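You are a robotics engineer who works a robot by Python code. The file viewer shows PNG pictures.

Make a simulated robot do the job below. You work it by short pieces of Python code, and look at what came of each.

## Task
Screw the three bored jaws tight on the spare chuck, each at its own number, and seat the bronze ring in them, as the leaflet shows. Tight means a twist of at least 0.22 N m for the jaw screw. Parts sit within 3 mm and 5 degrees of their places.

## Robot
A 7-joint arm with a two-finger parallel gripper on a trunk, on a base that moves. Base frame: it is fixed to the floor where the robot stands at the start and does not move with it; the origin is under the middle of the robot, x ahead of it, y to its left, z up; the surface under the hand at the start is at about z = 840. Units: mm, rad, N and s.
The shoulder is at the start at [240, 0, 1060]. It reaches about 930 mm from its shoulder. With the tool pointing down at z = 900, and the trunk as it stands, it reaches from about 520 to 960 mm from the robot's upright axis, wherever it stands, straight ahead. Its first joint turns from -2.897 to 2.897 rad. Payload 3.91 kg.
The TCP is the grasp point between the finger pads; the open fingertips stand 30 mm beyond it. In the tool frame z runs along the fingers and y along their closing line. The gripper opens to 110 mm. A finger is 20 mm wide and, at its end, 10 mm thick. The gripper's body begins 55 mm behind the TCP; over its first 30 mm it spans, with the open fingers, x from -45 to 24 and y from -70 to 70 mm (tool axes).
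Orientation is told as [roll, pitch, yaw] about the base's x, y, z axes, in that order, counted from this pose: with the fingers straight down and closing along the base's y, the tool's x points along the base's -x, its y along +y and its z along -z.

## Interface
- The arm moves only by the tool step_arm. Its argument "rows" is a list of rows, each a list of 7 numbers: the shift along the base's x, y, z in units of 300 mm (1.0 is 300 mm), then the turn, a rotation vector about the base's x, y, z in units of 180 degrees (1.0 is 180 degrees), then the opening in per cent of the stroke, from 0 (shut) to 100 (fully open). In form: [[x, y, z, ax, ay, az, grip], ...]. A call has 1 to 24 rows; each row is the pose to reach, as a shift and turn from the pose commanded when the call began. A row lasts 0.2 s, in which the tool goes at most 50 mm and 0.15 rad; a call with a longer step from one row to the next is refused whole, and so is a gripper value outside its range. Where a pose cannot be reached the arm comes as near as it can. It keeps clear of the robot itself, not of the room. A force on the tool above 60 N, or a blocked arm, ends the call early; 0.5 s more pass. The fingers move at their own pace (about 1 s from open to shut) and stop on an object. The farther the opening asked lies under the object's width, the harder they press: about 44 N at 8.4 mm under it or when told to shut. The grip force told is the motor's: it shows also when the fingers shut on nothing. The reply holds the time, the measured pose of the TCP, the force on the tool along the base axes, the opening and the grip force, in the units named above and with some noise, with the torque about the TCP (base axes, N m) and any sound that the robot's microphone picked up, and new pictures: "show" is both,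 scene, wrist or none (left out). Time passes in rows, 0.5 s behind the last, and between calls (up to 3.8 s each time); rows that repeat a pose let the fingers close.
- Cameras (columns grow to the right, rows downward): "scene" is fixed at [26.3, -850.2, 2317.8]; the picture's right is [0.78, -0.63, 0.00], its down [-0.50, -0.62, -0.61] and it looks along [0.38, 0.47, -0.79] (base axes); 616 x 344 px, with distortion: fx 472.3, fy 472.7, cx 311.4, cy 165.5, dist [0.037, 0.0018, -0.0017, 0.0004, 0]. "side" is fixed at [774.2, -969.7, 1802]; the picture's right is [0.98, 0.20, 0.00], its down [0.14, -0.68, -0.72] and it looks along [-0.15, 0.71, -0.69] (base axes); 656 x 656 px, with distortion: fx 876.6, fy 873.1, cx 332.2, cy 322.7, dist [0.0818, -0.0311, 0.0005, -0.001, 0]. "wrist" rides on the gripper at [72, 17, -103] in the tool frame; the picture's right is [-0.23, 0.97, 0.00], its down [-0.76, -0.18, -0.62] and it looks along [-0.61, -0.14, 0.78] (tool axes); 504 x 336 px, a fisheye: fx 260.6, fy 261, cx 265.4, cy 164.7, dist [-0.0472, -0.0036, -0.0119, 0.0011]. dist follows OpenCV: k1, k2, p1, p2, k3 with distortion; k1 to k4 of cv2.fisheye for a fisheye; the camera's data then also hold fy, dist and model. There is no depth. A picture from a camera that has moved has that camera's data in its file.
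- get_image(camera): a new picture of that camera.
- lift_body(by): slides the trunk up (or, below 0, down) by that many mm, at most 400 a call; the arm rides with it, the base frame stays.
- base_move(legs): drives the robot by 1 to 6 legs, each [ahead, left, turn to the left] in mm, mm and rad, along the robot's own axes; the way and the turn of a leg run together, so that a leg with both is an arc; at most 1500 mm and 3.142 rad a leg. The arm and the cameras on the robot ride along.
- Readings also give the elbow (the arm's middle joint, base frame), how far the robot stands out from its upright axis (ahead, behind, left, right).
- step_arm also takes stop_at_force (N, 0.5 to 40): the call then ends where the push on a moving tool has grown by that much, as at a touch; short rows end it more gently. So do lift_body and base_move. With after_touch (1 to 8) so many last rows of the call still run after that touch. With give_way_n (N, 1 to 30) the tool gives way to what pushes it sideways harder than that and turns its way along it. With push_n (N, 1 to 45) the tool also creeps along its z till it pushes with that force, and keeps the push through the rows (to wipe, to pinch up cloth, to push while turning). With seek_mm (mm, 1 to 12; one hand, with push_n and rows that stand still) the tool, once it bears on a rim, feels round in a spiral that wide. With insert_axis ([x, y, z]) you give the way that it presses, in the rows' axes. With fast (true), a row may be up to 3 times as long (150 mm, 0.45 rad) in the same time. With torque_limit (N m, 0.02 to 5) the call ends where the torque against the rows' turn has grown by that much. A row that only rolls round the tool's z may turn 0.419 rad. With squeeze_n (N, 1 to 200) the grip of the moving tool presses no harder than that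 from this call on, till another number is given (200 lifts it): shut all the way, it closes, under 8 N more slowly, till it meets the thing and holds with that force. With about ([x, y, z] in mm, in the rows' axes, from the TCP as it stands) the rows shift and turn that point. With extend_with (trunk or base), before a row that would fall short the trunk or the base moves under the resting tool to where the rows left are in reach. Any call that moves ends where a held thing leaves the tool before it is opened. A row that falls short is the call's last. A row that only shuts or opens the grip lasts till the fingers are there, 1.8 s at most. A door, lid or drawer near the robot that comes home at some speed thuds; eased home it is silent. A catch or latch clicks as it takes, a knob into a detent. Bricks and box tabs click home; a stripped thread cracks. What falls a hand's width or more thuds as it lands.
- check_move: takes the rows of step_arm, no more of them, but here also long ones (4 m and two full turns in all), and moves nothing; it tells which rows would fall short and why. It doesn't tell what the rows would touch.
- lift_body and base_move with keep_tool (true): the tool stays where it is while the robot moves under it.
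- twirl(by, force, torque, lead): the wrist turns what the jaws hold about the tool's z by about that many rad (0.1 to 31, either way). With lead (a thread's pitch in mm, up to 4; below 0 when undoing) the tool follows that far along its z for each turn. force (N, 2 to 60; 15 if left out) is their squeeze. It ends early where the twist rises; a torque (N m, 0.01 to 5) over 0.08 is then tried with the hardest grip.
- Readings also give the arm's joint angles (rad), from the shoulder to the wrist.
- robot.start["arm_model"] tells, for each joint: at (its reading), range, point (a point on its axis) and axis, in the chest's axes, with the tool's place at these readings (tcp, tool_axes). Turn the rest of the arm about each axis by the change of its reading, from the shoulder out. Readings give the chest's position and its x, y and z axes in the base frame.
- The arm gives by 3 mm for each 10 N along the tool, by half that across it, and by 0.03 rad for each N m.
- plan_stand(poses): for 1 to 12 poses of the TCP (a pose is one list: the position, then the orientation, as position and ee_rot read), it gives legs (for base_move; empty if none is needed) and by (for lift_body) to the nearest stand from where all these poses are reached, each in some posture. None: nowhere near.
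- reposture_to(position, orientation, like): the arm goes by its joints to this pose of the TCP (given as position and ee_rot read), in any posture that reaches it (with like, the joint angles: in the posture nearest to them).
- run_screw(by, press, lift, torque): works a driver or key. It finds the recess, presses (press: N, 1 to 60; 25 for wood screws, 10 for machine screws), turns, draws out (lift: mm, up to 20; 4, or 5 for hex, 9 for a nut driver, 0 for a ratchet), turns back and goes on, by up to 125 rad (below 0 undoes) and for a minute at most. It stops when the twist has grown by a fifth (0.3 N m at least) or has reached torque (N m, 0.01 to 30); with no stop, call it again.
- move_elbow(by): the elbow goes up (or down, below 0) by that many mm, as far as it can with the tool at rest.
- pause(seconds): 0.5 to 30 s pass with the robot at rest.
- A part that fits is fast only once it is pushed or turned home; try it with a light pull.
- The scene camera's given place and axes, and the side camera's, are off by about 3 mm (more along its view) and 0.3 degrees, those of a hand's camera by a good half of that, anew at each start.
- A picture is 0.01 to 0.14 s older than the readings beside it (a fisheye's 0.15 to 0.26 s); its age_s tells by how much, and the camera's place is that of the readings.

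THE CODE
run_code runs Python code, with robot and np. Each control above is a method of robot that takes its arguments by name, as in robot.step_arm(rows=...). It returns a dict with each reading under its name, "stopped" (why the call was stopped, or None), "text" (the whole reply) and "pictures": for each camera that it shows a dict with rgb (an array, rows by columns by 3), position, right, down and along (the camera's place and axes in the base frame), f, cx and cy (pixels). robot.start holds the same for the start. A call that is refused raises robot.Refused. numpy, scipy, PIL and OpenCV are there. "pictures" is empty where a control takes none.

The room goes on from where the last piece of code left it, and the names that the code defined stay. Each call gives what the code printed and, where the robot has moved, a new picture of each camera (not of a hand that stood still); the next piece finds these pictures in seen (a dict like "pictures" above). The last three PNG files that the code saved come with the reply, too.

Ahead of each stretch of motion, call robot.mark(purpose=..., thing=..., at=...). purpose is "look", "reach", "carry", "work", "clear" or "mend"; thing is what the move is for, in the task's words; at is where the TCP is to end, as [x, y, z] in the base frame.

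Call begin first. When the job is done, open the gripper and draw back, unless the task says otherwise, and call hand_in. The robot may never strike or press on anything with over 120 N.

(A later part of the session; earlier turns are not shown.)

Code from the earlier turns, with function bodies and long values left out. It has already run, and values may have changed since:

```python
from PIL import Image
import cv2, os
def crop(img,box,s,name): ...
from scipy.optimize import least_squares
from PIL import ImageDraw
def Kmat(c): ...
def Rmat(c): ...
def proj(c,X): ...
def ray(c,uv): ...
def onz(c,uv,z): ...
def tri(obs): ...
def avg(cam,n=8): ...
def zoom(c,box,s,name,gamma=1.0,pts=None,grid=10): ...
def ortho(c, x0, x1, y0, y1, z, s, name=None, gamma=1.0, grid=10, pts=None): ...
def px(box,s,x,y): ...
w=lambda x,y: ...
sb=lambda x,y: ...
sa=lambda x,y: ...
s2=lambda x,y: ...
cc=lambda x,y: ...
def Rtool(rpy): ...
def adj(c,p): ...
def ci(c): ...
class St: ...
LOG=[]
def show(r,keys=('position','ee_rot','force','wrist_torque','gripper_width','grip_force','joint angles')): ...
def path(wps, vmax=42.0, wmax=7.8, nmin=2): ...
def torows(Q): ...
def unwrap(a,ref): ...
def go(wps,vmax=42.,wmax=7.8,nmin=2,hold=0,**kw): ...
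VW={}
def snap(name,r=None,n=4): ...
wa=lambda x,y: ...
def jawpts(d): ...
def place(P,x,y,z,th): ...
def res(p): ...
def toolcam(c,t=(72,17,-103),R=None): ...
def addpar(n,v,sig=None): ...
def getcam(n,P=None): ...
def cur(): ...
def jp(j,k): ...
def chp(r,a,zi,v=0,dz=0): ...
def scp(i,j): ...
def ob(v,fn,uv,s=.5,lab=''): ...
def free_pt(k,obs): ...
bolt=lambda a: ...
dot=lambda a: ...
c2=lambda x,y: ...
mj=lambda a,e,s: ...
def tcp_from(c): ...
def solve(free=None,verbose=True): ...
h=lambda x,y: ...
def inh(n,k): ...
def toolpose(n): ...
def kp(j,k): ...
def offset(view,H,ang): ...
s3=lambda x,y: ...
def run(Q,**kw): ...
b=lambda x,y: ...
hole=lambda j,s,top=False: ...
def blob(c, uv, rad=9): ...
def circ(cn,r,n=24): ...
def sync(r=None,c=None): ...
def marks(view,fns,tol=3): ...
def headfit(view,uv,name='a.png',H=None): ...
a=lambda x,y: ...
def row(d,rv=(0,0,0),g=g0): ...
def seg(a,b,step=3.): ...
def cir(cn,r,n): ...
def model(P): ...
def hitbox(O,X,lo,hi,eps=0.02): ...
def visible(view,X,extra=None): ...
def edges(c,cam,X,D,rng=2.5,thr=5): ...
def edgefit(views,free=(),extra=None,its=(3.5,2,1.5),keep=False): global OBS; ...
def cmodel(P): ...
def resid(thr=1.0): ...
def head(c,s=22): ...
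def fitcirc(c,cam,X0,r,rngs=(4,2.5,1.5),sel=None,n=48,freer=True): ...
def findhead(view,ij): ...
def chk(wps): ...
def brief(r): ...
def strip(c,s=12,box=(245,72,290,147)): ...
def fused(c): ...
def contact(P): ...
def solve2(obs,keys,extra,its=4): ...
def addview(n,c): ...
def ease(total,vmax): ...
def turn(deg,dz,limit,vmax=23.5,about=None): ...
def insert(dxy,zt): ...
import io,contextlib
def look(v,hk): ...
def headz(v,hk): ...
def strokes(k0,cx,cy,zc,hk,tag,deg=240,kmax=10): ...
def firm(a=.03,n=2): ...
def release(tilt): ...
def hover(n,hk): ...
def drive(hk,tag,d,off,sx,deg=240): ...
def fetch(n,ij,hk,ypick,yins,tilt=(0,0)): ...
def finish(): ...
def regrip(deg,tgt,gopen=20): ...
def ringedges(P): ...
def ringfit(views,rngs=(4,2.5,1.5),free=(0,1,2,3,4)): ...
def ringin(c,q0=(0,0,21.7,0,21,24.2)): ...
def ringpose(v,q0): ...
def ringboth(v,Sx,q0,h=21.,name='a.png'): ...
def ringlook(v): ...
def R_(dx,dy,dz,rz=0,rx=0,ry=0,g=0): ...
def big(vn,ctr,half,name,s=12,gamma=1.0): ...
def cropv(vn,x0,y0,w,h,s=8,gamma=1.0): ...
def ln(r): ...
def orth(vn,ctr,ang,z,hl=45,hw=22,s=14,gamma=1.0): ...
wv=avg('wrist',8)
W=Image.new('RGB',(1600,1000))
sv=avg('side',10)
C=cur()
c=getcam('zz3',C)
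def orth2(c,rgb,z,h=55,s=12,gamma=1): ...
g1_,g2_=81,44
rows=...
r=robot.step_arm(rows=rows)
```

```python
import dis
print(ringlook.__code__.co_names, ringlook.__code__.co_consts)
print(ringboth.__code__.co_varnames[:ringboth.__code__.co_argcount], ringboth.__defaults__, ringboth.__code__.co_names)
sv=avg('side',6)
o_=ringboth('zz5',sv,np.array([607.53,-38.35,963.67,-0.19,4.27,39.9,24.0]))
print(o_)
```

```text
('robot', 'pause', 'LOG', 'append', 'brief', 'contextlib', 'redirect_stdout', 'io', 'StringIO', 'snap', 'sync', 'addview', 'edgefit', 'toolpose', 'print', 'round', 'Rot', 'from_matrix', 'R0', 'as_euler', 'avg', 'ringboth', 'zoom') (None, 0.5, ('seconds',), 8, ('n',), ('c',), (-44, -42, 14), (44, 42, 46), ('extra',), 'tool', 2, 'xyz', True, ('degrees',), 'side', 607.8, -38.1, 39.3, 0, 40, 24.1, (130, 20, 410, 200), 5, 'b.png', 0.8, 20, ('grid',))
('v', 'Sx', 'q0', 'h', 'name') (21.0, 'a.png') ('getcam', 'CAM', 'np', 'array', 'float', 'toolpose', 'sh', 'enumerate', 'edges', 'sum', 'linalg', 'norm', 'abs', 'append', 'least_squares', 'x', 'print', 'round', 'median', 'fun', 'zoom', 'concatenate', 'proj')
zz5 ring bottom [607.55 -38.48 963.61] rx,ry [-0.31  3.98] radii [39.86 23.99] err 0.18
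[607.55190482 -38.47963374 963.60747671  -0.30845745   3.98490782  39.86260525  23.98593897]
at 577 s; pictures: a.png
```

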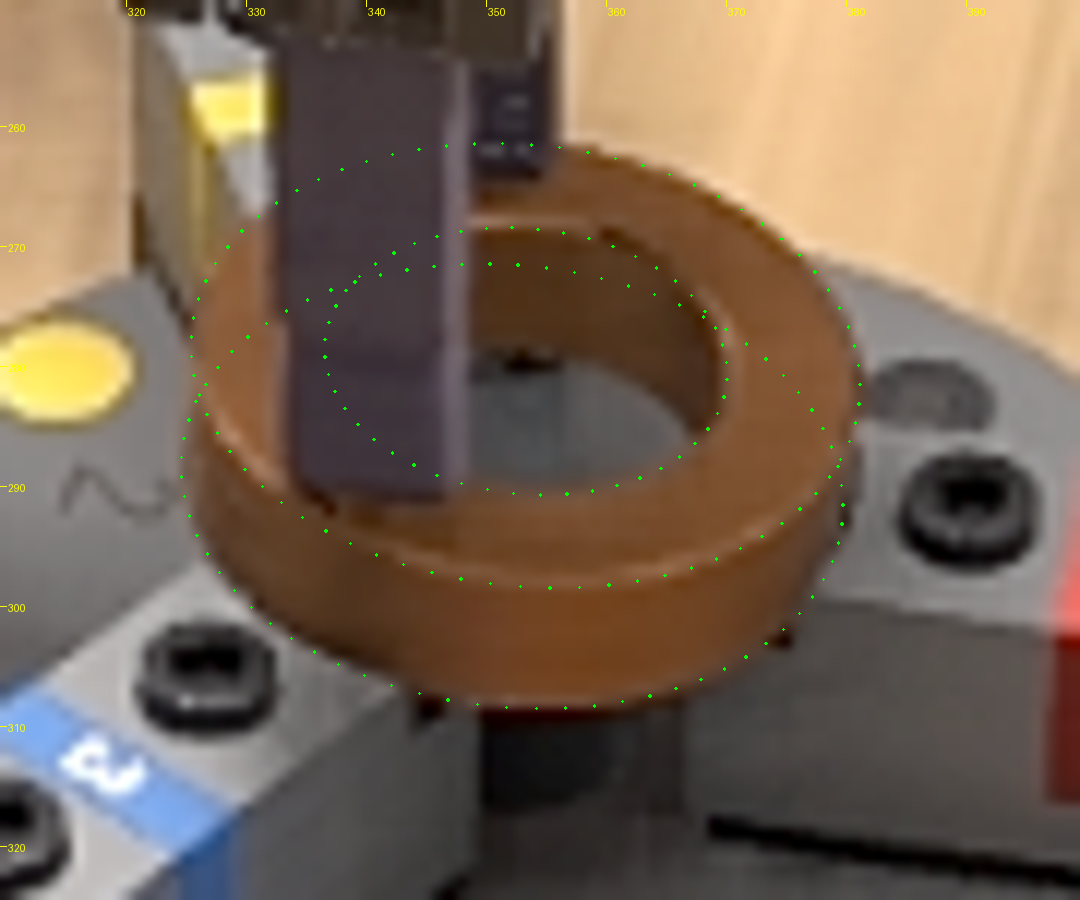

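```python
robot.mark(purpose="work",thing="bronze ring",at=[595.6,-38.3,1007.5])
def ringlook2(v,q0):
    r=robot.pause(seconds=0.5);LOG.append(r);brief(r)
    with contextlib.redirect_stdout(io.StringIO()):
        try:
            ringlook_core(v)
        except Exception as e:
            pass
    return r
rows=[R_(0,-1.2,-1.5,g=g2_)]+[R_(0,-1.3,-1.5*i,g=g2_) for i in range(2,14)]
r=robot.step_arm(rows=rows,stop_at_force=30)
print(r['text'])
with contextlib.redirect_stdout(io.StringIO()) as f_:
    q,p=ringlook('zz6')
print('\n'.join(f_.getvalue().split('\n')[:2]))
sv=avg('side',6)
o_=ringboth('zz6',sv,np.array([607.6,-38.35,p[2]-29.3-21 if np.ndim(p)==1 else 960,0,0,39.9,24.0]))
```

```text
clock: 580.0
position: [597.3, -38.2, 1017.0]
ee_rot: [-0.002, -0.007, 0.001]
force: [0.4, -1.6, 3.2]
wrist_torque: [-0.13, 0.0, 0.05]
gripper_width: 48.5
grip_force: 0.8
joint angles: [-1.066, 1.871, 1.232, 2.185, 1.134, 1.656, 1.951]
elbow: [433.1, 280.8, 1175.2]
joints allow a turn about the tool's z of: [1.047, -5.061]
trunk travel left (down, up): [-573.0, 109.0]
robot x, y, heading: [0.6, 1.2, -0.001]
stands out: [644.0, 340.0, 348.0, 340.0]
chest position: [138.8, -0.1, 1058.0]
chest axes: [[1.0, -0.0001, 0.0], [0.0001, 1.0, 0.0001], [0.0, -0.0001, 1.0]]
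stopped in row 11: the force on the tool changed by as much as was asked; the commanded pose now lies on the row's line, as far along as the tool got
   pos [596.7, -38.7, 1019.1] rot [0.005, -0.006, 0.002] F [1.65, -0.29, 3.46] T [-0.1, -0.01, 0.04] w 48.7 q7 1.944 t 580.5 
tool [ 596.37  -38.79 1017.34] [ 0.31 -0.36  0.21]
zz6 ring bottom [607.47 -38.48 963.61] rx,ry [-0.72  4.21] radii [39.88 24.04] err 0.19
at 581 s; pictures: scene, wrist, side, b.png, a.png
```

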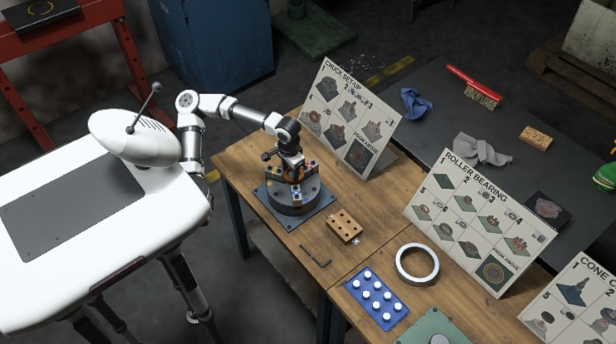

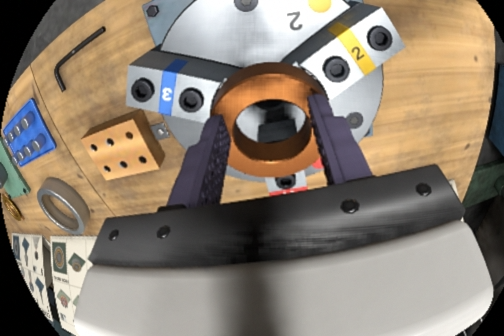

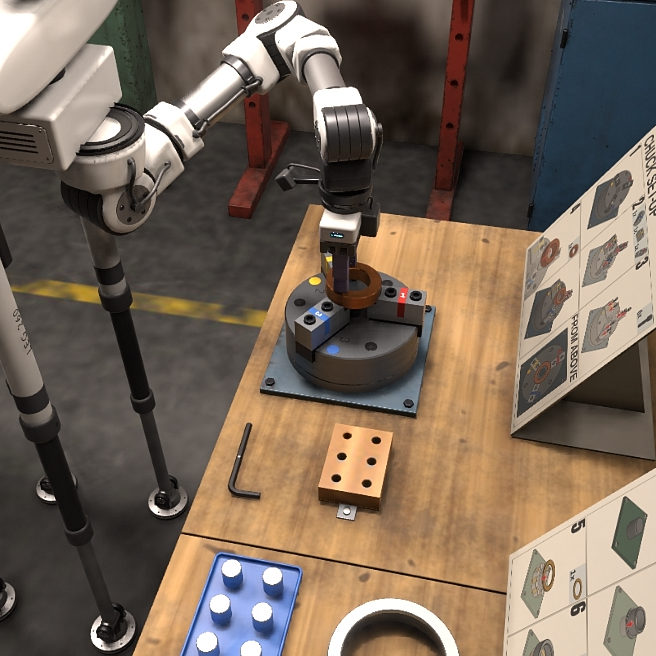

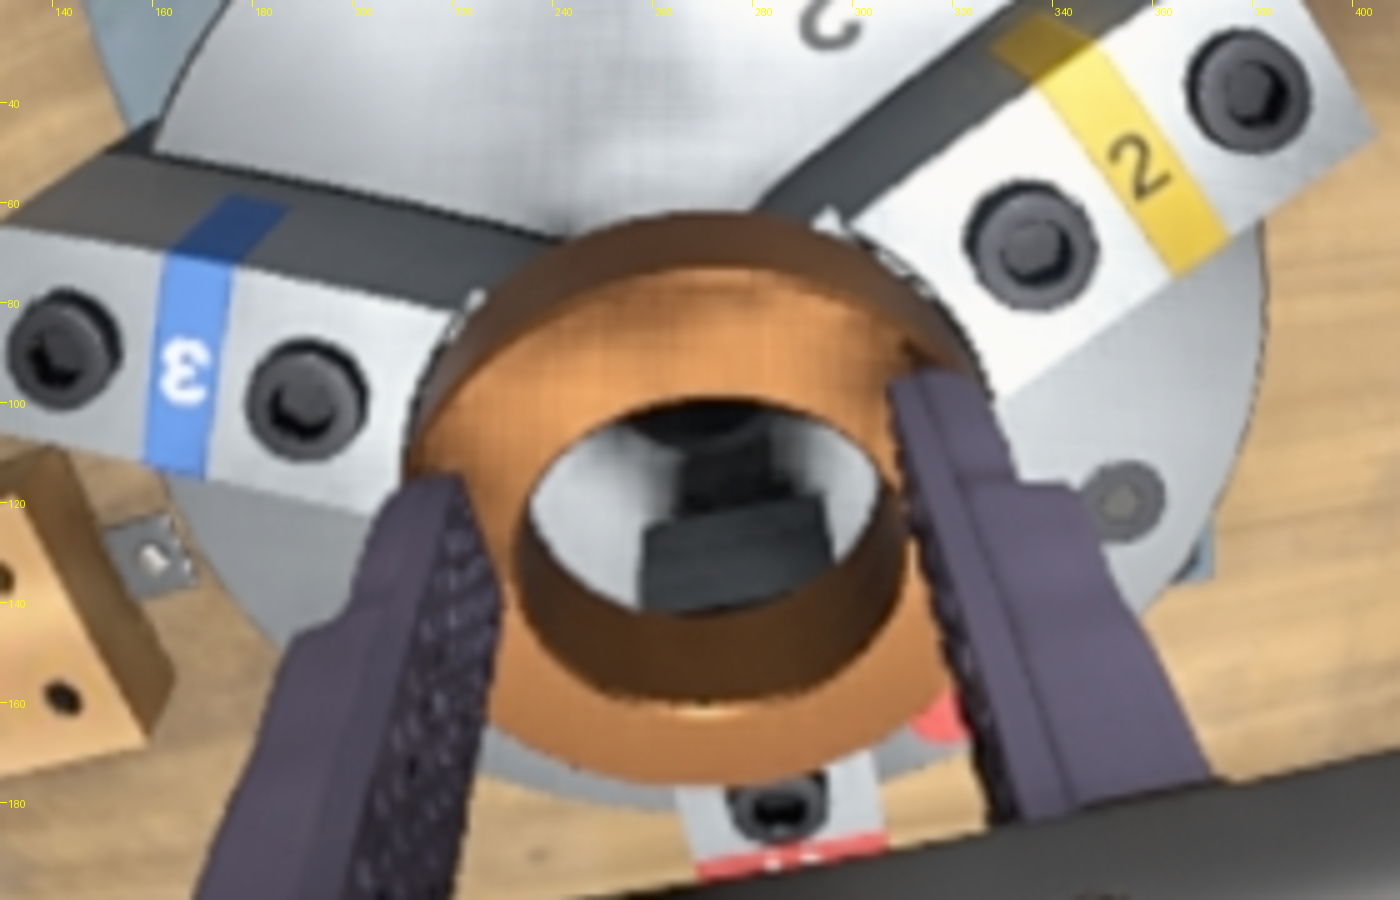

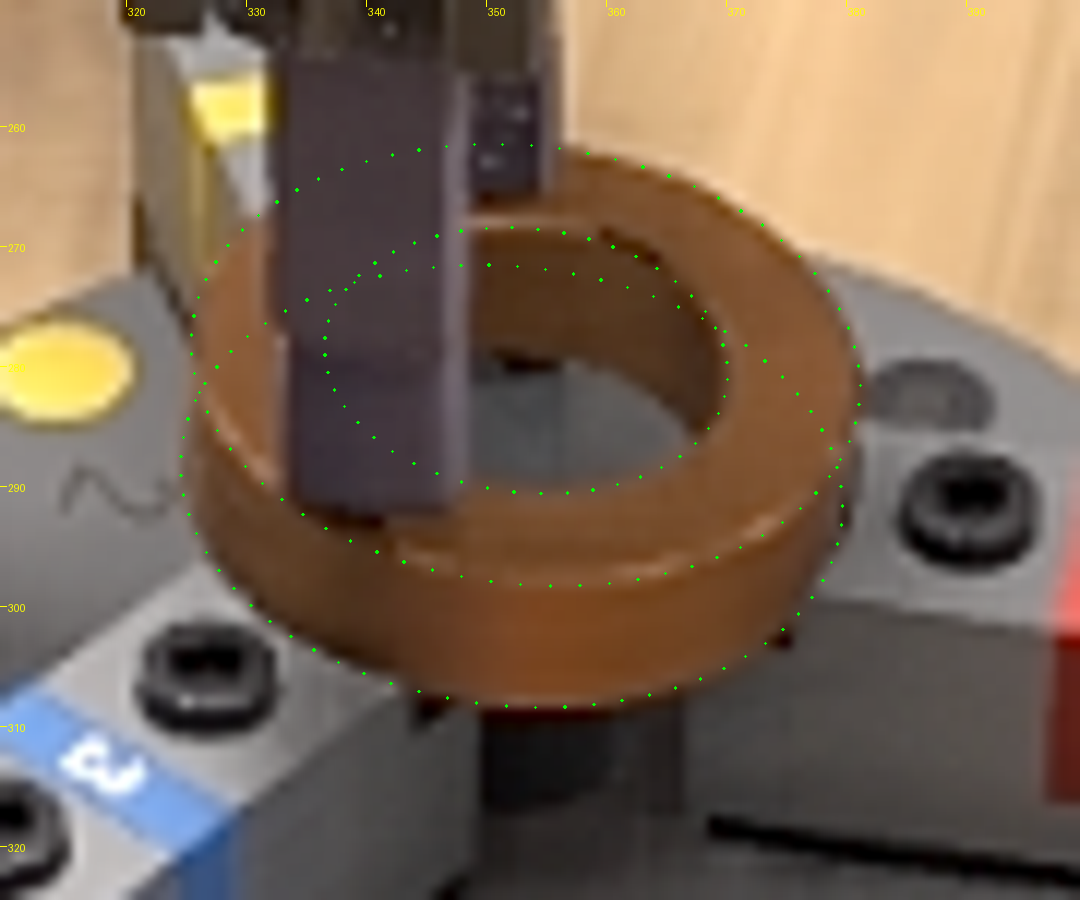

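```python
from scipy.ndimage import map_coordinates, gaussian_filter1d
C=cur()
def jframe(j):
    k=C['K%d'%j];a=np.radians(k[2]);return np.array(k[:2]),np.array([np.cos(a),np.sin(a)]),np.array([-np.sin(a),np.cos(a)])
ZT=967.4
def sampler(vn,j):
    c=getcam(vn,C);K,u,w=jframe(j);im=VW[vn]['rgb'].astype(np.float32)
    def f(P):
        X=np.c_[K[0]+P[:,0]*u[0]+P[:,1]*w[0],K[1]+P[:,0]*u[1]+P[:,1]*w[1],np.full(len(P),ZT)]
        uv=np.array(proj(c,X)).reshape(-1,2)
        out=np.stack([map_coordinates(im[...,k],[uv[:,1],uv[:,0]],order=3,mode='constant',cval=np.nan,prefilter=True) for k in range(3)],1)
        return out
    cp=np.array(c['position']);cl=np.array([(cp[:2]-K)@u,(cp[:2]-K)@w,cp[2]-ZT])
    return f,cl
tiles=[]
cands={1:['xend','hs6','y2','y3','y4','y5','y6','y7','yend'],2:['hr','sr','sr3','sr6','zz1','zz3','zz5','zz6','as6'],3:['hr','sr','sr6','zz3','zz5','zz6','yend','y4','hs6']}
rowsI=[]
for j in (1,2,3):
    col=[]
    for vn in cands[j]:
        k=C['K%d'%j];t=orth(vn,k[:2],np.radians(k[2]),ZT,hl=52,hw=20,s=4,gamma=0.8).copy()
        cv2.putText(t,vn,(2,14),0,0.5,(0,255,0),1);col.append(t)
    rowsI.append(np.vstack(col))
Image.fromarray(np.hstack(rowsI)).save('a.png')
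```

```text
at 581 s; pictures: a.png
```

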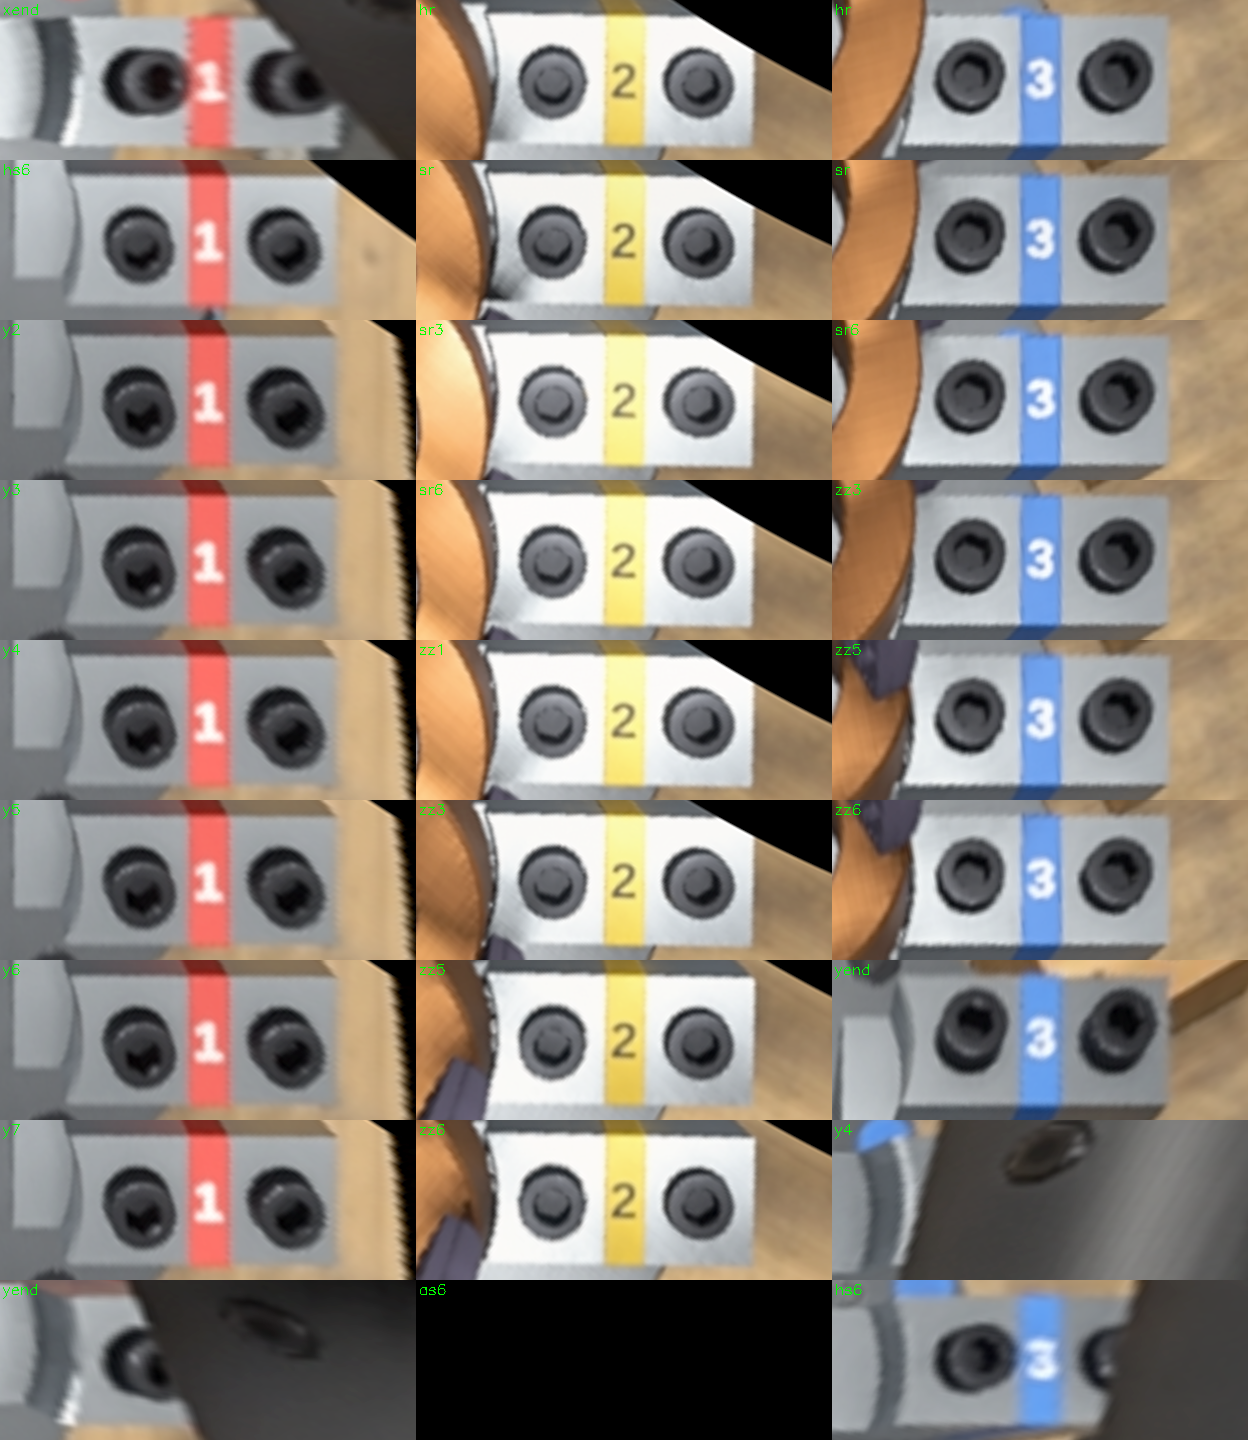

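```python
def edgepts(f,P0,N,half=1.6,chan=None,sign=0):
    ts=np.arange(-half,half+1e-9,0.1)
    PP=(P0[:,None,:]+ts[None,:,None]*N[:,None,:]).reshape(-1,2)
    V=f(PP).reshape(len(P0),len(ts),3)
    out=[]
    for i in range(len(P0)):
        v=V[i]
        if np.isnan(v).any(): out.append((np.nan,0));continue
        a,b=v[:4].mean(0),v[-4:].mean(0);d=b-a;n=np.linalg.norm(d)
        if n<20: out.append((np.nan,n));continue
        s=v@d/n;g=np.gradient(gaussian_filter1d(s,1.5))
        k=np.argmax(g)
        lo,hi=max(0,k-6),min(len(ts),k+7);gg=np.clip(g[lo:hi]-0.4*g[k],0,None)
        out.append(((gg*ts[lo:hi]).sum()/gg.sum(),n))
    return np.array(out)
def support(cn,cl,th,rh,dz):
    # support function of the head silhouette in the jaw-top plane
    n=np.c_[np.cos(th),np.sin(th)];s=cl[2]/(cl[2]-dz);ct=cl[:2]+(cn-cl[:2])*s
    hb=n@cn+rh;ht=n@ct+rh*s
    P=np.where((hb>ht)[:,None],cn+rh*n,ct+rh*s*n)
    return np.maximum(hb,ht),P,n
def measure(vn,j):
    f,cl=sampler(vn,j);o={}
    th=np.radians(np.arange(0,360,6.));par=np.array([-18.05,0,18.05,0,8.2,3.6])
    for it in range(3):
        obs=[]
        for k in (0,1):
            h_,P,n=support(par[2*k:2*k+2],cl,th,par[4],par[5]);e=edgepts(f,P,n,half=1.4)
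            obs.append(h_+e[:,0])
        def rs(p):
            r_=np.concatenate([support(p[2*k:2*k+2],cl,th,p[4],p[5])[0]-obs[k] for k in (0,1)])
            return np.r_[np.nan_to_num(r_),(p[5]-3.6)*3]
        s=least_squares(rs,par,loss='soft_l1',f_scale=0.1);par=s.x
    o['scr']=par;o['rms']=np.std(s.fun)
    ws=np.linspace(-14,14,29)
    for nm,u0 in (('bi',-5.03),('bo',5.03),('end',32.1)):
        e=edgepts(f,np.c_[np.full(len(ws),u0),ws],np.tile([1.,0],(len(ws),1)));m=~np.isnan(e[:,0])
        o[nm]=np.polyfit(ws[m],u0+e[m,0],1) if m.sum()>10 else np.array([np.nan,np.nan])
    us=np.r_[np.linspace(-31,-8,24),np.linspace(8,27,20)]
    for nm,w0 in (('sl',16.17),('sr',-16.17)):
        e=edgepts(f,np.c_[us,np.full(len(us),w0)],np.tile([0,1.],(len(us),1)),half=1.3);m=~np.isnan(e[:,0])
        if m.sum()>15:
            s=least_squares(lambda p:p[0]*us[m]+p[1]-(w0+e[m,0]),[0,w0],loss='soft_l1',f_scale=0.05);o[nm]=s.x
        else:o[nm]=np.array([np.nan,np.nan])
    return o
RES={}
for j,vs in {1:['hs6','y2','y3','y4','y5','y6','y7'],2:['hr','sr','sr3','sr6','zz1','zz3','zz5','zz6'],3:['hr','sr','sr6','zz3','zz5','zz6','yend']}.items():
    T_=[]
    for vn in vs:
        o=measure(vn,j);p=o['scr'];mid=(p[:2]+p[2:4])/2;ang=np.degrees((p[3]-p[1])/(p[2]-p[0]))
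        band=(o['bi'][1]+o['bo'][1])/2
        row=[p[2]-p[0],p[4],p[5],band-mid[0],o['end'][1]-mid[0],(o['sl'][1]+o['sr'][1])/2-mid[1],o['sl'][1]-o['sr'][1],np.degrees(o['sl'][0])-ang,np.degrees(o['sr'][0])-ang,-np.degrees((o['bi'][0]+o['bo'][0])/2)-ang,ang,mid[0],mid[1],o['rms']]
        T_.append(row);print(j,vn.ljust(5),np.round(row,2).tolist())
    print('   mean',np.round(np.nanmean(T_,0),2).tolist())
print('pitch, rh, dz, band-mid, end-mid, lateral, width, yawL, yawR, yawband, screwline, mid u, mid w, rms')
```

```text
1 hs6   [35.93, 8.38, 3.79, -0.07, 31.84, -0.09, 32.25, 0.01, 0.11, 0.08, -0.3, 0.19, 0.04, 0.18]
1 y2    [35.98, 8.29, 4.25, -0.05, 31.9, -0.21, 32.11, -0.09, 0.25, -0.13, -0.2, 0.13, 0.2, 0.26]
1 y3    [36.01, 8.29, 4.35, -0.01, 32.11, -0.23, 32.12, -0.01, 0.21, 0.01, -0.26, 0.07, 0.24, 0.32]
1 y4    [36.0, 8.31, 4.33, -0.07, 32.03, -0.24, 32.13, -0.11, 0.21, -0.02, -0.18, 0.13, 0.21, 0.3]
1 y5    [35.99, 8.38, 4.12, -0.09, 31.91, -0.13, 32.1, -0.03, 0.3, -0.02, -0.26, 0.18, 0.14, 0.26]
1 y6    [35.96, 8.31, 4.24, -0.1, 32.07, -0.17, 32.13, 0.05, 0.29, 0.1, -0.3, 0.17, 0.16, 0.28]
1 y7    [36.01, 8.31, 4.32, -0.06, 32.06, -0.21, 32.14, -0.12, 0.12, -0.03, -0.2, 0.14, 0.2, 0.3]
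   mean [35.98, 8.32, 4.2, -0.06, 31.99, -0.18, 32.14, -0.04, 0.21, -0.0, -0.25, 0.14, 0.17, 0.27]
2 hr    [35.95, 8.37, 3.59, 0.12, 32.28, -0.07, 32.28, -0.59, -0.54, -0.51, -0.48, -0.03, 0.12, 0.17]
2 sr    [35.97, 8.37, 3.6, 0.12, 32.2, -0.08, 32.22, -0.48, -0.34, -0.47, -0.6, -0.09, 0.17, 0.17]
2 sr3   [35.94, 8.33, 3.59, 0.06, 32.16, -0.11, 32.34, -0.55, -0.43, -0.47, -0.54, -0.01, 0.21, 0.15]
2 sr6   [35.91, 8.36, 3.6, 0.11, 32.21, -0.1, 32.33, -0.42, -0.29, -0.33, -0.61, -0.08, 0.19, 0.14]
2 zz1   [35.92, 8.36, 3.6, 0.11, 32.2, -0.1, 32.31, -0.41, -0.31, -0.35, -0.63, -0.07, 0.19, 0.14]
2 zz3   [35.92, 8.39, 3.59, 0.11, 32.19, -0.1, 32.19, -0.46, -0.4, -0.31, -0.6, -0.08, 0.17, 0.16]
2 zz5   [36.02, 8.37, 3.6, 0.07, 32.24, -0.09, 32.38, -0.55, -0.33, -0.5, -0.48, 0.05, 0.22, 0.16]
2 zz6   [36.12, 8.36, 3.61, 0.1, 32.36, -0.11, 32.4, -0.45, -0.22, -0.4, -0.59, -0.02, 0.22, 0.17]
   mean [35.97, 8.36, 3.6, 0.1, 32.23, -0.09, 32.31, -0.49, -0.36, -0.42, -0.57, -0.04, 0.19, 0.16]
3 hr    [35.9, 8.34, 4.04, 0.26, 32.13, 0.13, 32.14, -0.12, -0.14, -0.25, 0.29, -0.16, -0.08, 0.18]
3 sr    [35.94, 8.3, 4.18, 0.25, 32.21, 0.15, 32.17, 0.02, -0.14, -0.04, 0.29, -0.18, -0.1, 0.21]
3 sr6   [36.1, 8.39, 3.8, 0.07, 32.07, 0.09, 32.17, -0.14, -0.09, -0.53, 0.13, -0.01, -0.07, 0.16]
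3 zz3   [35.99, 8.41, 3.91, 0.15, 32.07, 0.11, 32.17, -0.18, -0.1, -0.31, 0.18, -0.09, -0.09, 0.17]
3 zz5   [36.02, 8.36, 3.78, 0.1, 32.07, 0.08, 32.29, -0.02, -0.04, -0.59, 0.07, 0.04, -0.02, 0.16]
3 zz6   [35.85, 8.19, 4.46, 0.17, 32.12, 0.2, 32.12, -0.04, -0.04, 0.18, 0.19, 0.02, -0.17, 0.27]
3 yend  [36.01, 8.33, 4.35, -0.02, 32.19, 0.11, 32.3, -0.21, 0.02, -0.41, 0.06, -0.08, -0.12, 0.26]
   mean [35.97, 8.33, 4.07, 0.14, 32.12, 0.12, 32.19, -0.1, -0.07, -0.28, 0.17, -0.07, -0.09, 0.2]
pitch, rh, dz, band-mid, end-mid, lateral, width, yawL, yawR, yawband, screwline, mid u, mid w, rms
at 581 s; pictures: none, as the robot has not moved
```

```python
vs=['t7','t11','hs2','u2','uend','hs3','v2','vend','hs4','w2','w5','w7','wend','hs5','x2','x7','hs6','y2','y7','yend','hr','zz5']
tiles=[]
for vn in vs:
    k=C['K2'];t=orth(vn,k[:2],np.radians(k[2]),ZT,hl=52,hw=20,s=4,gamma=0.8).copy()
    cv2.putText(t,vn,(2,14),0,0.5,(0,255,0),1)
    tiles.append(t)
while len(tiles)%3: tiles.append(np.zeros_like(tiles[0]))
Image.fromarray(np.vstack([np.hstack(tiles[i:i+3]) for i in range(0,len(tiles),3)])).save('a.png')
def sides(vn,j):
    f,cl=sampler(vn,j);o=[]
    us=np.r_[np.linspace(-31,-8,24),np.linspace(8,27,20)]
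    for w0 in (16.17,-16.17):
        e=edgepts(f,np.c_[us,np.full(len(us),w0)],np.tile([0,1.],(len(us),1)),half=1.3);m=~np.isnan(e[:,0])
        if m.sum()>25:
            s=least_squares(lambda p:p[0]*us[m]+p[1]-(w0+e[m,0]),[0,w0],loss='soft_l1',f_scale=0.05);o+=[np.degrees(s.x[0]),s.x[1]-w0,np.median(abs(s.fun))]
        else:o+=[np.nan]*3
    return np.round(o,2).tolist()
for vn in vs: print(vn.ljust(5),'J2',sides(vn,2))
```

```text
t7    J2 [nan, nan, nan, nan, nan, nan]
t11   J2 [-0.24, -0.03, 0.18, nan, nan, nan]
hs2   J2 [0.09, -0.05, 0.08, 0.01, 0.09, 0.05]
u2    J2 [-0.08, -0.19, 0.04, 0.08, 0.13, 0.05]
uend  J2 [-0.06, -0.01, 0.04, 0.2, 0.21, 0.09]
hs3   J2 [0.22, 0.05, 0.23, 0.01, -0.31, 0.25]
v2    J2 [0.37, -0.02, 0.16, 0.0, -0.33, 0.18]
vend  J2 [nan, nan, nan, 0.17, 0.13, 0.03]
hs4   J2 [0.14, 0.22, 0.27, -0.26, -0.39, 0.24]
w2    J2 [0.1, 0.3, 0.31, 0.03, -0.31, 0.26]
w5    J2 [-0.18, 0.11, 0.16, -0.11, -0.29, 0.24]
w7    J2 [-0.21, 0.07, 0.19, -0.21, -0.3, 0.21]
wend  J2 [nan, nan, nan, nan, nan, nan]
hs5   J2 [0.27, 0.03, 0.08, -0.09, 0.15, 0.1]
x2    J2 [0.75, -0.3, 0.42, -0.32, 0.02, 0.09]
x7    J2 [0.66, -0.12, 0.08, 0.21, 0.07, 0.09]
hs6   J2 [-0.38, 0.02, 0.17, 0.76, 0.66, 0.16]
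y2    J2 [nan, nan, nan, -0.91, 0.07, 0.09]
y7    J2 [nan, nan, nan, -0.78, 0.06, 0.1]
yend  J2 [-1.16, -0.06, 0.1, -1.21, -0.02, 0.11]
hr    J2 [-1.06, 0.01, 0.07, -1.02, 0.08, 0.06]
zz5   J2 [-1.04, 0.15, 0.05, -0.81, 0.11, 0.07]
at 581 s; pictures: a.png
```

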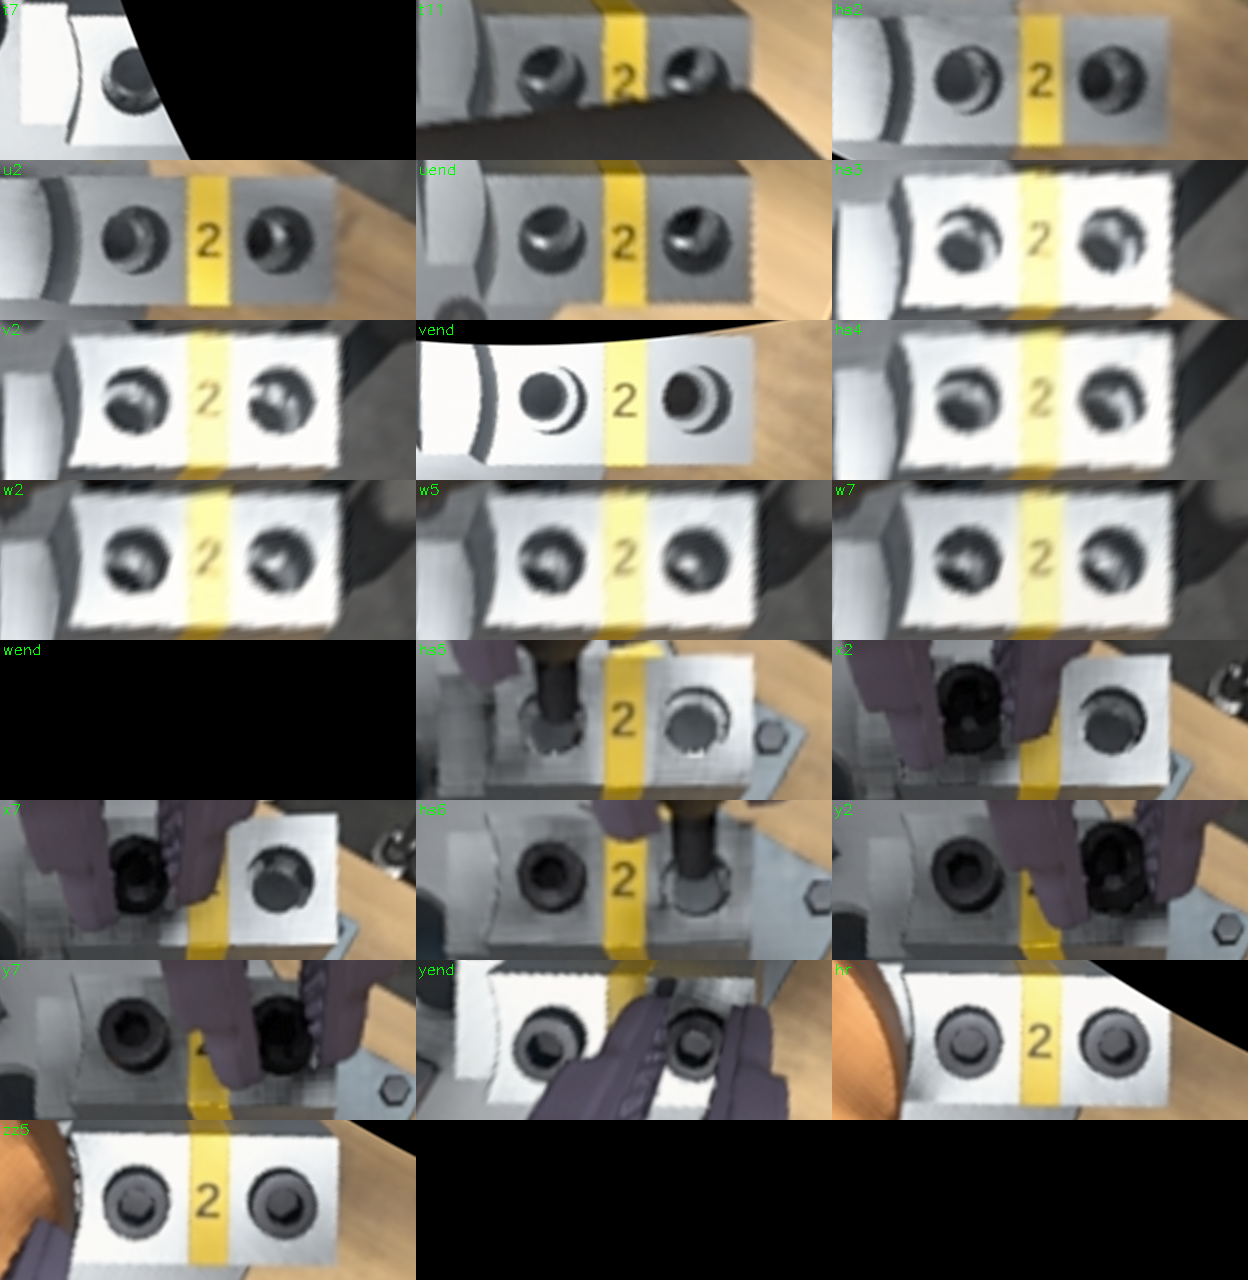

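```python
for i,r in enumerate(LOG):
    if 330<r['clock']<527: print(i,ln(r),'q7',r['joint angles'][6],'|',(r.get('stopped') or '')[:50])
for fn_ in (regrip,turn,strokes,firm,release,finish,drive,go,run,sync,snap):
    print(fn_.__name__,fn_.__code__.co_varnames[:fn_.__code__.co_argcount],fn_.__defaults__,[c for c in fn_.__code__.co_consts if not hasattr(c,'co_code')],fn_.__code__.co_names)
```

```text
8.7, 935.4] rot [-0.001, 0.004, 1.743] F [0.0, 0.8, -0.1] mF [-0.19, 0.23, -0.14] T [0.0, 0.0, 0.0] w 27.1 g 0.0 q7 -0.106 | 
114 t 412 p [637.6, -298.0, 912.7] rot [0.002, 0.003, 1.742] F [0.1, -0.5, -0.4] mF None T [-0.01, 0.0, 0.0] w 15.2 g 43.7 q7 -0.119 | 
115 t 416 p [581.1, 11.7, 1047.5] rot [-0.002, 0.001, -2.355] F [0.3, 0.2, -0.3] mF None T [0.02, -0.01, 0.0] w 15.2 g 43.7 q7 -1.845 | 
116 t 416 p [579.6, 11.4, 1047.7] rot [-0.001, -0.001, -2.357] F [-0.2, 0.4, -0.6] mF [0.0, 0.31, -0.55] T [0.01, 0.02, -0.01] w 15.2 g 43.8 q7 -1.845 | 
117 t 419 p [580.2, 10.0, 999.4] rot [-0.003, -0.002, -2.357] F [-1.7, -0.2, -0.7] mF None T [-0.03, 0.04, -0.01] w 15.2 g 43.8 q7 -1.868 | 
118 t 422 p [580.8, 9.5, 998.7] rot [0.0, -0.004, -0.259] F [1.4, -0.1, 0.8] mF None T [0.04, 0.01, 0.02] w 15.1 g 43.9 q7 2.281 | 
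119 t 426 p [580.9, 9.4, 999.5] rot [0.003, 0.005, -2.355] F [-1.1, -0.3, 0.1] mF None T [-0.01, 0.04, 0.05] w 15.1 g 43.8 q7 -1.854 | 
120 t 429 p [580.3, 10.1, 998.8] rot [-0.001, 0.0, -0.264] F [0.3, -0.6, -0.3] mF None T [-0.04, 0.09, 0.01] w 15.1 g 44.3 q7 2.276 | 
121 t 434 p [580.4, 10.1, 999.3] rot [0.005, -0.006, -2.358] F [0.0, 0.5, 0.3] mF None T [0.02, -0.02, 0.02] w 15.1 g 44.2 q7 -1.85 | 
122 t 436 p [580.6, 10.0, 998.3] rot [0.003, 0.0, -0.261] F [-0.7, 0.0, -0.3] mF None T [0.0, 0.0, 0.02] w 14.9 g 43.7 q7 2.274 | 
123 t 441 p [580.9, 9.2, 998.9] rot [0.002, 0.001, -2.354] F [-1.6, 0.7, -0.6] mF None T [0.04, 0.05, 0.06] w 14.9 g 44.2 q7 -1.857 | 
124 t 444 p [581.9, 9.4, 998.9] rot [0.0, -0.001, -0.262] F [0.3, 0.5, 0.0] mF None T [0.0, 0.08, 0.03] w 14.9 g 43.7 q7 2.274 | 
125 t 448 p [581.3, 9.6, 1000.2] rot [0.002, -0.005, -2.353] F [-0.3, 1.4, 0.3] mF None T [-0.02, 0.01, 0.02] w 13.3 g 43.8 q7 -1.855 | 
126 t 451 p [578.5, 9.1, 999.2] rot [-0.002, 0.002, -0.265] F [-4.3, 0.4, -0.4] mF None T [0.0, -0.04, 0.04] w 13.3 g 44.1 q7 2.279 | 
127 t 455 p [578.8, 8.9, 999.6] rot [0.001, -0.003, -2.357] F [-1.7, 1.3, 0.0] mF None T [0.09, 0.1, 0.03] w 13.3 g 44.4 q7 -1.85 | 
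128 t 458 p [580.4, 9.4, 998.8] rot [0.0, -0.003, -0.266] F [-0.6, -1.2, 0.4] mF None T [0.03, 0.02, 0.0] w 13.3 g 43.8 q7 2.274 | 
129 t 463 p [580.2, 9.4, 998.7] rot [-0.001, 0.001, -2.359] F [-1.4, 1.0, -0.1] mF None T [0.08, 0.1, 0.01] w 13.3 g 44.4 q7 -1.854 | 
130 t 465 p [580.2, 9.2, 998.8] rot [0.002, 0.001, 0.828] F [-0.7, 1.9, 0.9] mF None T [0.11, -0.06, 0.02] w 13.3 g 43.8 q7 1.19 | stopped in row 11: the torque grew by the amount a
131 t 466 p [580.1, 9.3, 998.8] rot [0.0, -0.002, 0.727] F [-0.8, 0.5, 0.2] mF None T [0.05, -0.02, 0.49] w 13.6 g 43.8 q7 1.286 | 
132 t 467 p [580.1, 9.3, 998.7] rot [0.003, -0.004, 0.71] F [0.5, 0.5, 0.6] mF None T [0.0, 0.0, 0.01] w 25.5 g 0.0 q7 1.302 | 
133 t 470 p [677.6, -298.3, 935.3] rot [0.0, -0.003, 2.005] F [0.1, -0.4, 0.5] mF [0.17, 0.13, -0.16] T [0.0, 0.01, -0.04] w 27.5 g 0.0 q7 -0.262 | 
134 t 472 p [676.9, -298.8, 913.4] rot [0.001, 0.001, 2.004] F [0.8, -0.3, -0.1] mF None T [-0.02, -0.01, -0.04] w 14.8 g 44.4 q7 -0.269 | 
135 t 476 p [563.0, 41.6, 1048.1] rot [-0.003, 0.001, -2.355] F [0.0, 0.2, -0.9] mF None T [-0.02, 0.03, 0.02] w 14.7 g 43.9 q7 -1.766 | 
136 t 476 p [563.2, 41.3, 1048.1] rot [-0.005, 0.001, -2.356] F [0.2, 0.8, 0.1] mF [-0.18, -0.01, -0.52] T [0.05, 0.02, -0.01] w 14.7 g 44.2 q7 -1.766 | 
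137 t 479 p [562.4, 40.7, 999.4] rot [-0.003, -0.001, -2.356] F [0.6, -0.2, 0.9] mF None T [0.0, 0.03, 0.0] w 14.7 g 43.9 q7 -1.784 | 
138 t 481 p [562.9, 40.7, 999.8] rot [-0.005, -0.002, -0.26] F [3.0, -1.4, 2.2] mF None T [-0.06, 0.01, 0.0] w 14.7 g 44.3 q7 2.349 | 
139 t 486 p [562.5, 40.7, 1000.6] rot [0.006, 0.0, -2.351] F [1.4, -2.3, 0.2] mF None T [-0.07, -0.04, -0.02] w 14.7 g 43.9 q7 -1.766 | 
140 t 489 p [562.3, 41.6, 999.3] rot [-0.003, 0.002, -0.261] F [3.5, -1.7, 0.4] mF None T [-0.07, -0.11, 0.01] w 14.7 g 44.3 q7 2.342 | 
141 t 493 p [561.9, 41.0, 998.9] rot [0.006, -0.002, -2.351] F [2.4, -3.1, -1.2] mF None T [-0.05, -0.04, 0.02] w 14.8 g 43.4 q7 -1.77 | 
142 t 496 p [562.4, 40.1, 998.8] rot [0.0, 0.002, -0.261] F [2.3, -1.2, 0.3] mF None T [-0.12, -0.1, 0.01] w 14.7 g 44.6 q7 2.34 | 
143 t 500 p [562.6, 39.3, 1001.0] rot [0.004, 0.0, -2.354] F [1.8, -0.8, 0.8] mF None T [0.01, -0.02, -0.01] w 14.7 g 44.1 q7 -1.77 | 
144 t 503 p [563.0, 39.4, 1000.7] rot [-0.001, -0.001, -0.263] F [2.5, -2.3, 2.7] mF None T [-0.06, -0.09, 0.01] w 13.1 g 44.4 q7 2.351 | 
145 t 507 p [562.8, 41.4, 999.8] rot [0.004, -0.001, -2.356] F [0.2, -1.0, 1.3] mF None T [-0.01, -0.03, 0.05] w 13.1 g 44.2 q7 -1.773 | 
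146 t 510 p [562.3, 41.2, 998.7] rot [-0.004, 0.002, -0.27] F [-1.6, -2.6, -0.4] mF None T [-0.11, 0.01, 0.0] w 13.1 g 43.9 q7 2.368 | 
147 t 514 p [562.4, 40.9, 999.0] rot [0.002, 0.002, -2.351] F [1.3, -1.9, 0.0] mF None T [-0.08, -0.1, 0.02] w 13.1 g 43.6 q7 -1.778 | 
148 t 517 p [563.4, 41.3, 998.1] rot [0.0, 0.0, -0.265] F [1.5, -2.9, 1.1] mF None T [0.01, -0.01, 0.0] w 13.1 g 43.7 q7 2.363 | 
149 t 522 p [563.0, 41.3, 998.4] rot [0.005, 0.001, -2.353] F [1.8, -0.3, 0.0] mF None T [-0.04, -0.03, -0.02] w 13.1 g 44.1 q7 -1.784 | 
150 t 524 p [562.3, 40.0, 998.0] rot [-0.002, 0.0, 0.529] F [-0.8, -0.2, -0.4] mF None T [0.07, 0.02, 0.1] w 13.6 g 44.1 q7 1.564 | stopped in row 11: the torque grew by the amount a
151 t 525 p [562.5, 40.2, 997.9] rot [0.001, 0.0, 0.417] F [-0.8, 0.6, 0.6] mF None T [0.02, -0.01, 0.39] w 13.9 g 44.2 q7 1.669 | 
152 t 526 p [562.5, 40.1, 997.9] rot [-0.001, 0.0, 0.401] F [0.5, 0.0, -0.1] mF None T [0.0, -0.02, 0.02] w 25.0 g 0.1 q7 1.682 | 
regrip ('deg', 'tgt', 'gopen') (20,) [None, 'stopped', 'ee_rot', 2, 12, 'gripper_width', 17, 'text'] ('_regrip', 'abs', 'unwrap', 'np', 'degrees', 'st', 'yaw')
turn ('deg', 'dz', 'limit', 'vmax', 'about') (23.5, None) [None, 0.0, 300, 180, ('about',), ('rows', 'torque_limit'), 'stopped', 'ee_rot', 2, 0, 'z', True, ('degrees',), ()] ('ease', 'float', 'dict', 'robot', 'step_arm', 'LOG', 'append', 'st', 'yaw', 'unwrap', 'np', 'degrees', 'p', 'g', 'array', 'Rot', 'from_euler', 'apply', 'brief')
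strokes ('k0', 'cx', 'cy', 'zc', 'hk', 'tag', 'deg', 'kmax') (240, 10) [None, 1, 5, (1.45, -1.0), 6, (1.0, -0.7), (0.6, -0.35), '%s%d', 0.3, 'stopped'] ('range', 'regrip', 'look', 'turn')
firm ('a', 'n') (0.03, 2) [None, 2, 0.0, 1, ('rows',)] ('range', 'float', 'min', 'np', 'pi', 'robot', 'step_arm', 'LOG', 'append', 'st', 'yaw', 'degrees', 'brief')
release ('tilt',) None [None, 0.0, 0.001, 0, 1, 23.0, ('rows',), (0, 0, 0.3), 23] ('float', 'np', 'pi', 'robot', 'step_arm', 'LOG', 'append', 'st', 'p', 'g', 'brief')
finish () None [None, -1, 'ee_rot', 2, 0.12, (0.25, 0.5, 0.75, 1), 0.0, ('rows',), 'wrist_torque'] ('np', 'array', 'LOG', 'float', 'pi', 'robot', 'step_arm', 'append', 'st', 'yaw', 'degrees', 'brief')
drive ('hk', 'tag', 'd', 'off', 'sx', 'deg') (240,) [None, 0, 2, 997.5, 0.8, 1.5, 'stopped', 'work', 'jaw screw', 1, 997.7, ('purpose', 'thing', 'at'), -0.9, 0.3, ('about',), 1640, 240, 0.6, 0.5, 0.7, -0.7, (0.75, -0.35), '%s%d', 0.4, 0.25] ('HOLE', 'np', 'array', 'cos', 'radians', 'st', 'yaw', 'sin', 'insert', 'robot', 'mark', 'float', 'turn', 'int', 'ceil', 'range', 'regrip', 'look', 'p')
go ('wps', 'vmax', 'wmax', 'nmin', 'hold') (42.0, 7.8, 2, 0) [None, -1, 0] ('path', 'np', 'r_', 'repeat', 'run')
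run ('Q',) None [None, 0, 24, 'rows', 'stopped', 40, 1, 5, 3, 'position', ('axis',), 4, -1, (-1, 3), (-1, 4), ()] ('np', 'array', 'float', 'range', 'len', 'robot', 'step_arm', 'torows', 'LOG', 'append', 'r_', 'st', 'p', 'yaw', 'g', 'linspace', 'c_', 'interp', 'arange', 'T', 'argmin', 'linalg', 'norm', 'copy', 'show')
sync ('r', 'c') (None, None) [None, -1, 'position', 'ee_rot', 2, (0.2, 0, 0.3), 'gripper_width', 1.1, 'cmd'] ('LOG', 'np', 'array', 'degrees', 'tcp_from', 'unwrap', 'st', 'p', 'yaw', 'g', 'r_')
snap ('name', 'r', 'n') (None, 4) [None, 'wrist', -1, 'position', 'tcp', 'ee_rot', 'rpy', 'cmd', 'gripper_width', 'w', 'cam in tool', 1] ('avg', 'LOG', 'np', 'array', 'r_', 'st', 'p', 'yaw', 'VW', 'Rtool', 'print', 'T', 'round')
at 581 s; pictures: none, as the robot has not moved
```

```python
robot.mark(purpose="mend",thing="bronze ring",at=[610.0,-38.3,999.5])
gO=84
rows=[R_(0.5,0.1,3,g=44),R_(3,0.2,5,ry=0.8,g=gO),R_(7,0.3,5.5,ry=1.8,g=gO),R_(11,0.4,5,ry=3,g=gO),R_(14,0.4,3,ry=4,rx=-0.2,rz=-0.1,g=gO),R_(14.8,0.4,-2,ry=4.3,rx=-0.3,rz=-0.2,g=gO),
      R_(14.4,0.4,-9,ry=4.3,rx=-0.3,rz=-0.2,g=gO),R_(14.0,0.4,-14.5,ry=4.3,rx=-0.3,rz=-0.2,g=gO),R_(13.9,0.4,-16.5,ry=4.3,rx=-0.3,rz=-0.2,g=gO)]
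r=robot.step_arm(rows=rows);LOG.append(r);brief(r);print(r['stopped'])
def handlook(v,n=6):
    with contextlib.redirect_stdout(io.StringIO()) as f_:
        try: ringlook(v)
        except Exception as e: print('ERR',e)
    print('\n'.join(f_.getvalue().split('\n')[:2]))
handlook('zz7')
sv=avg('side',6)
o_=ringboth('zz7',sv,np.array([607.53,-38.35,963.67,-0.19,4.27,39.9,24.0]))
```

```text
pos [610.4, -38.0, 999.2] rot [0.002, 0.073, -0.007] F [0.0, -0.1, 0.8] T [0.0, -0.05, 0.02] w 92.5 q7 1.99 t 582.8 
None
   pos [610.5, -38.0, 999.3] rot [0.002, 0.071, -0.007] F [0.05, 0.11, 0.09] T [0.01, 0.01, -0.01] w 92.5 q7 1.99 t 583.3 
tool [610.81 -37.89 998.5 ] [ 0.14  4.09 -0.36]
zz7 ring bottom [607.48 -38.3  963.37] rx,ry [-1.09  4.15] radii [39.88 24.03] err 0.19
at 583 s; pictures: scene, wrist, side, b.png, a.png
```

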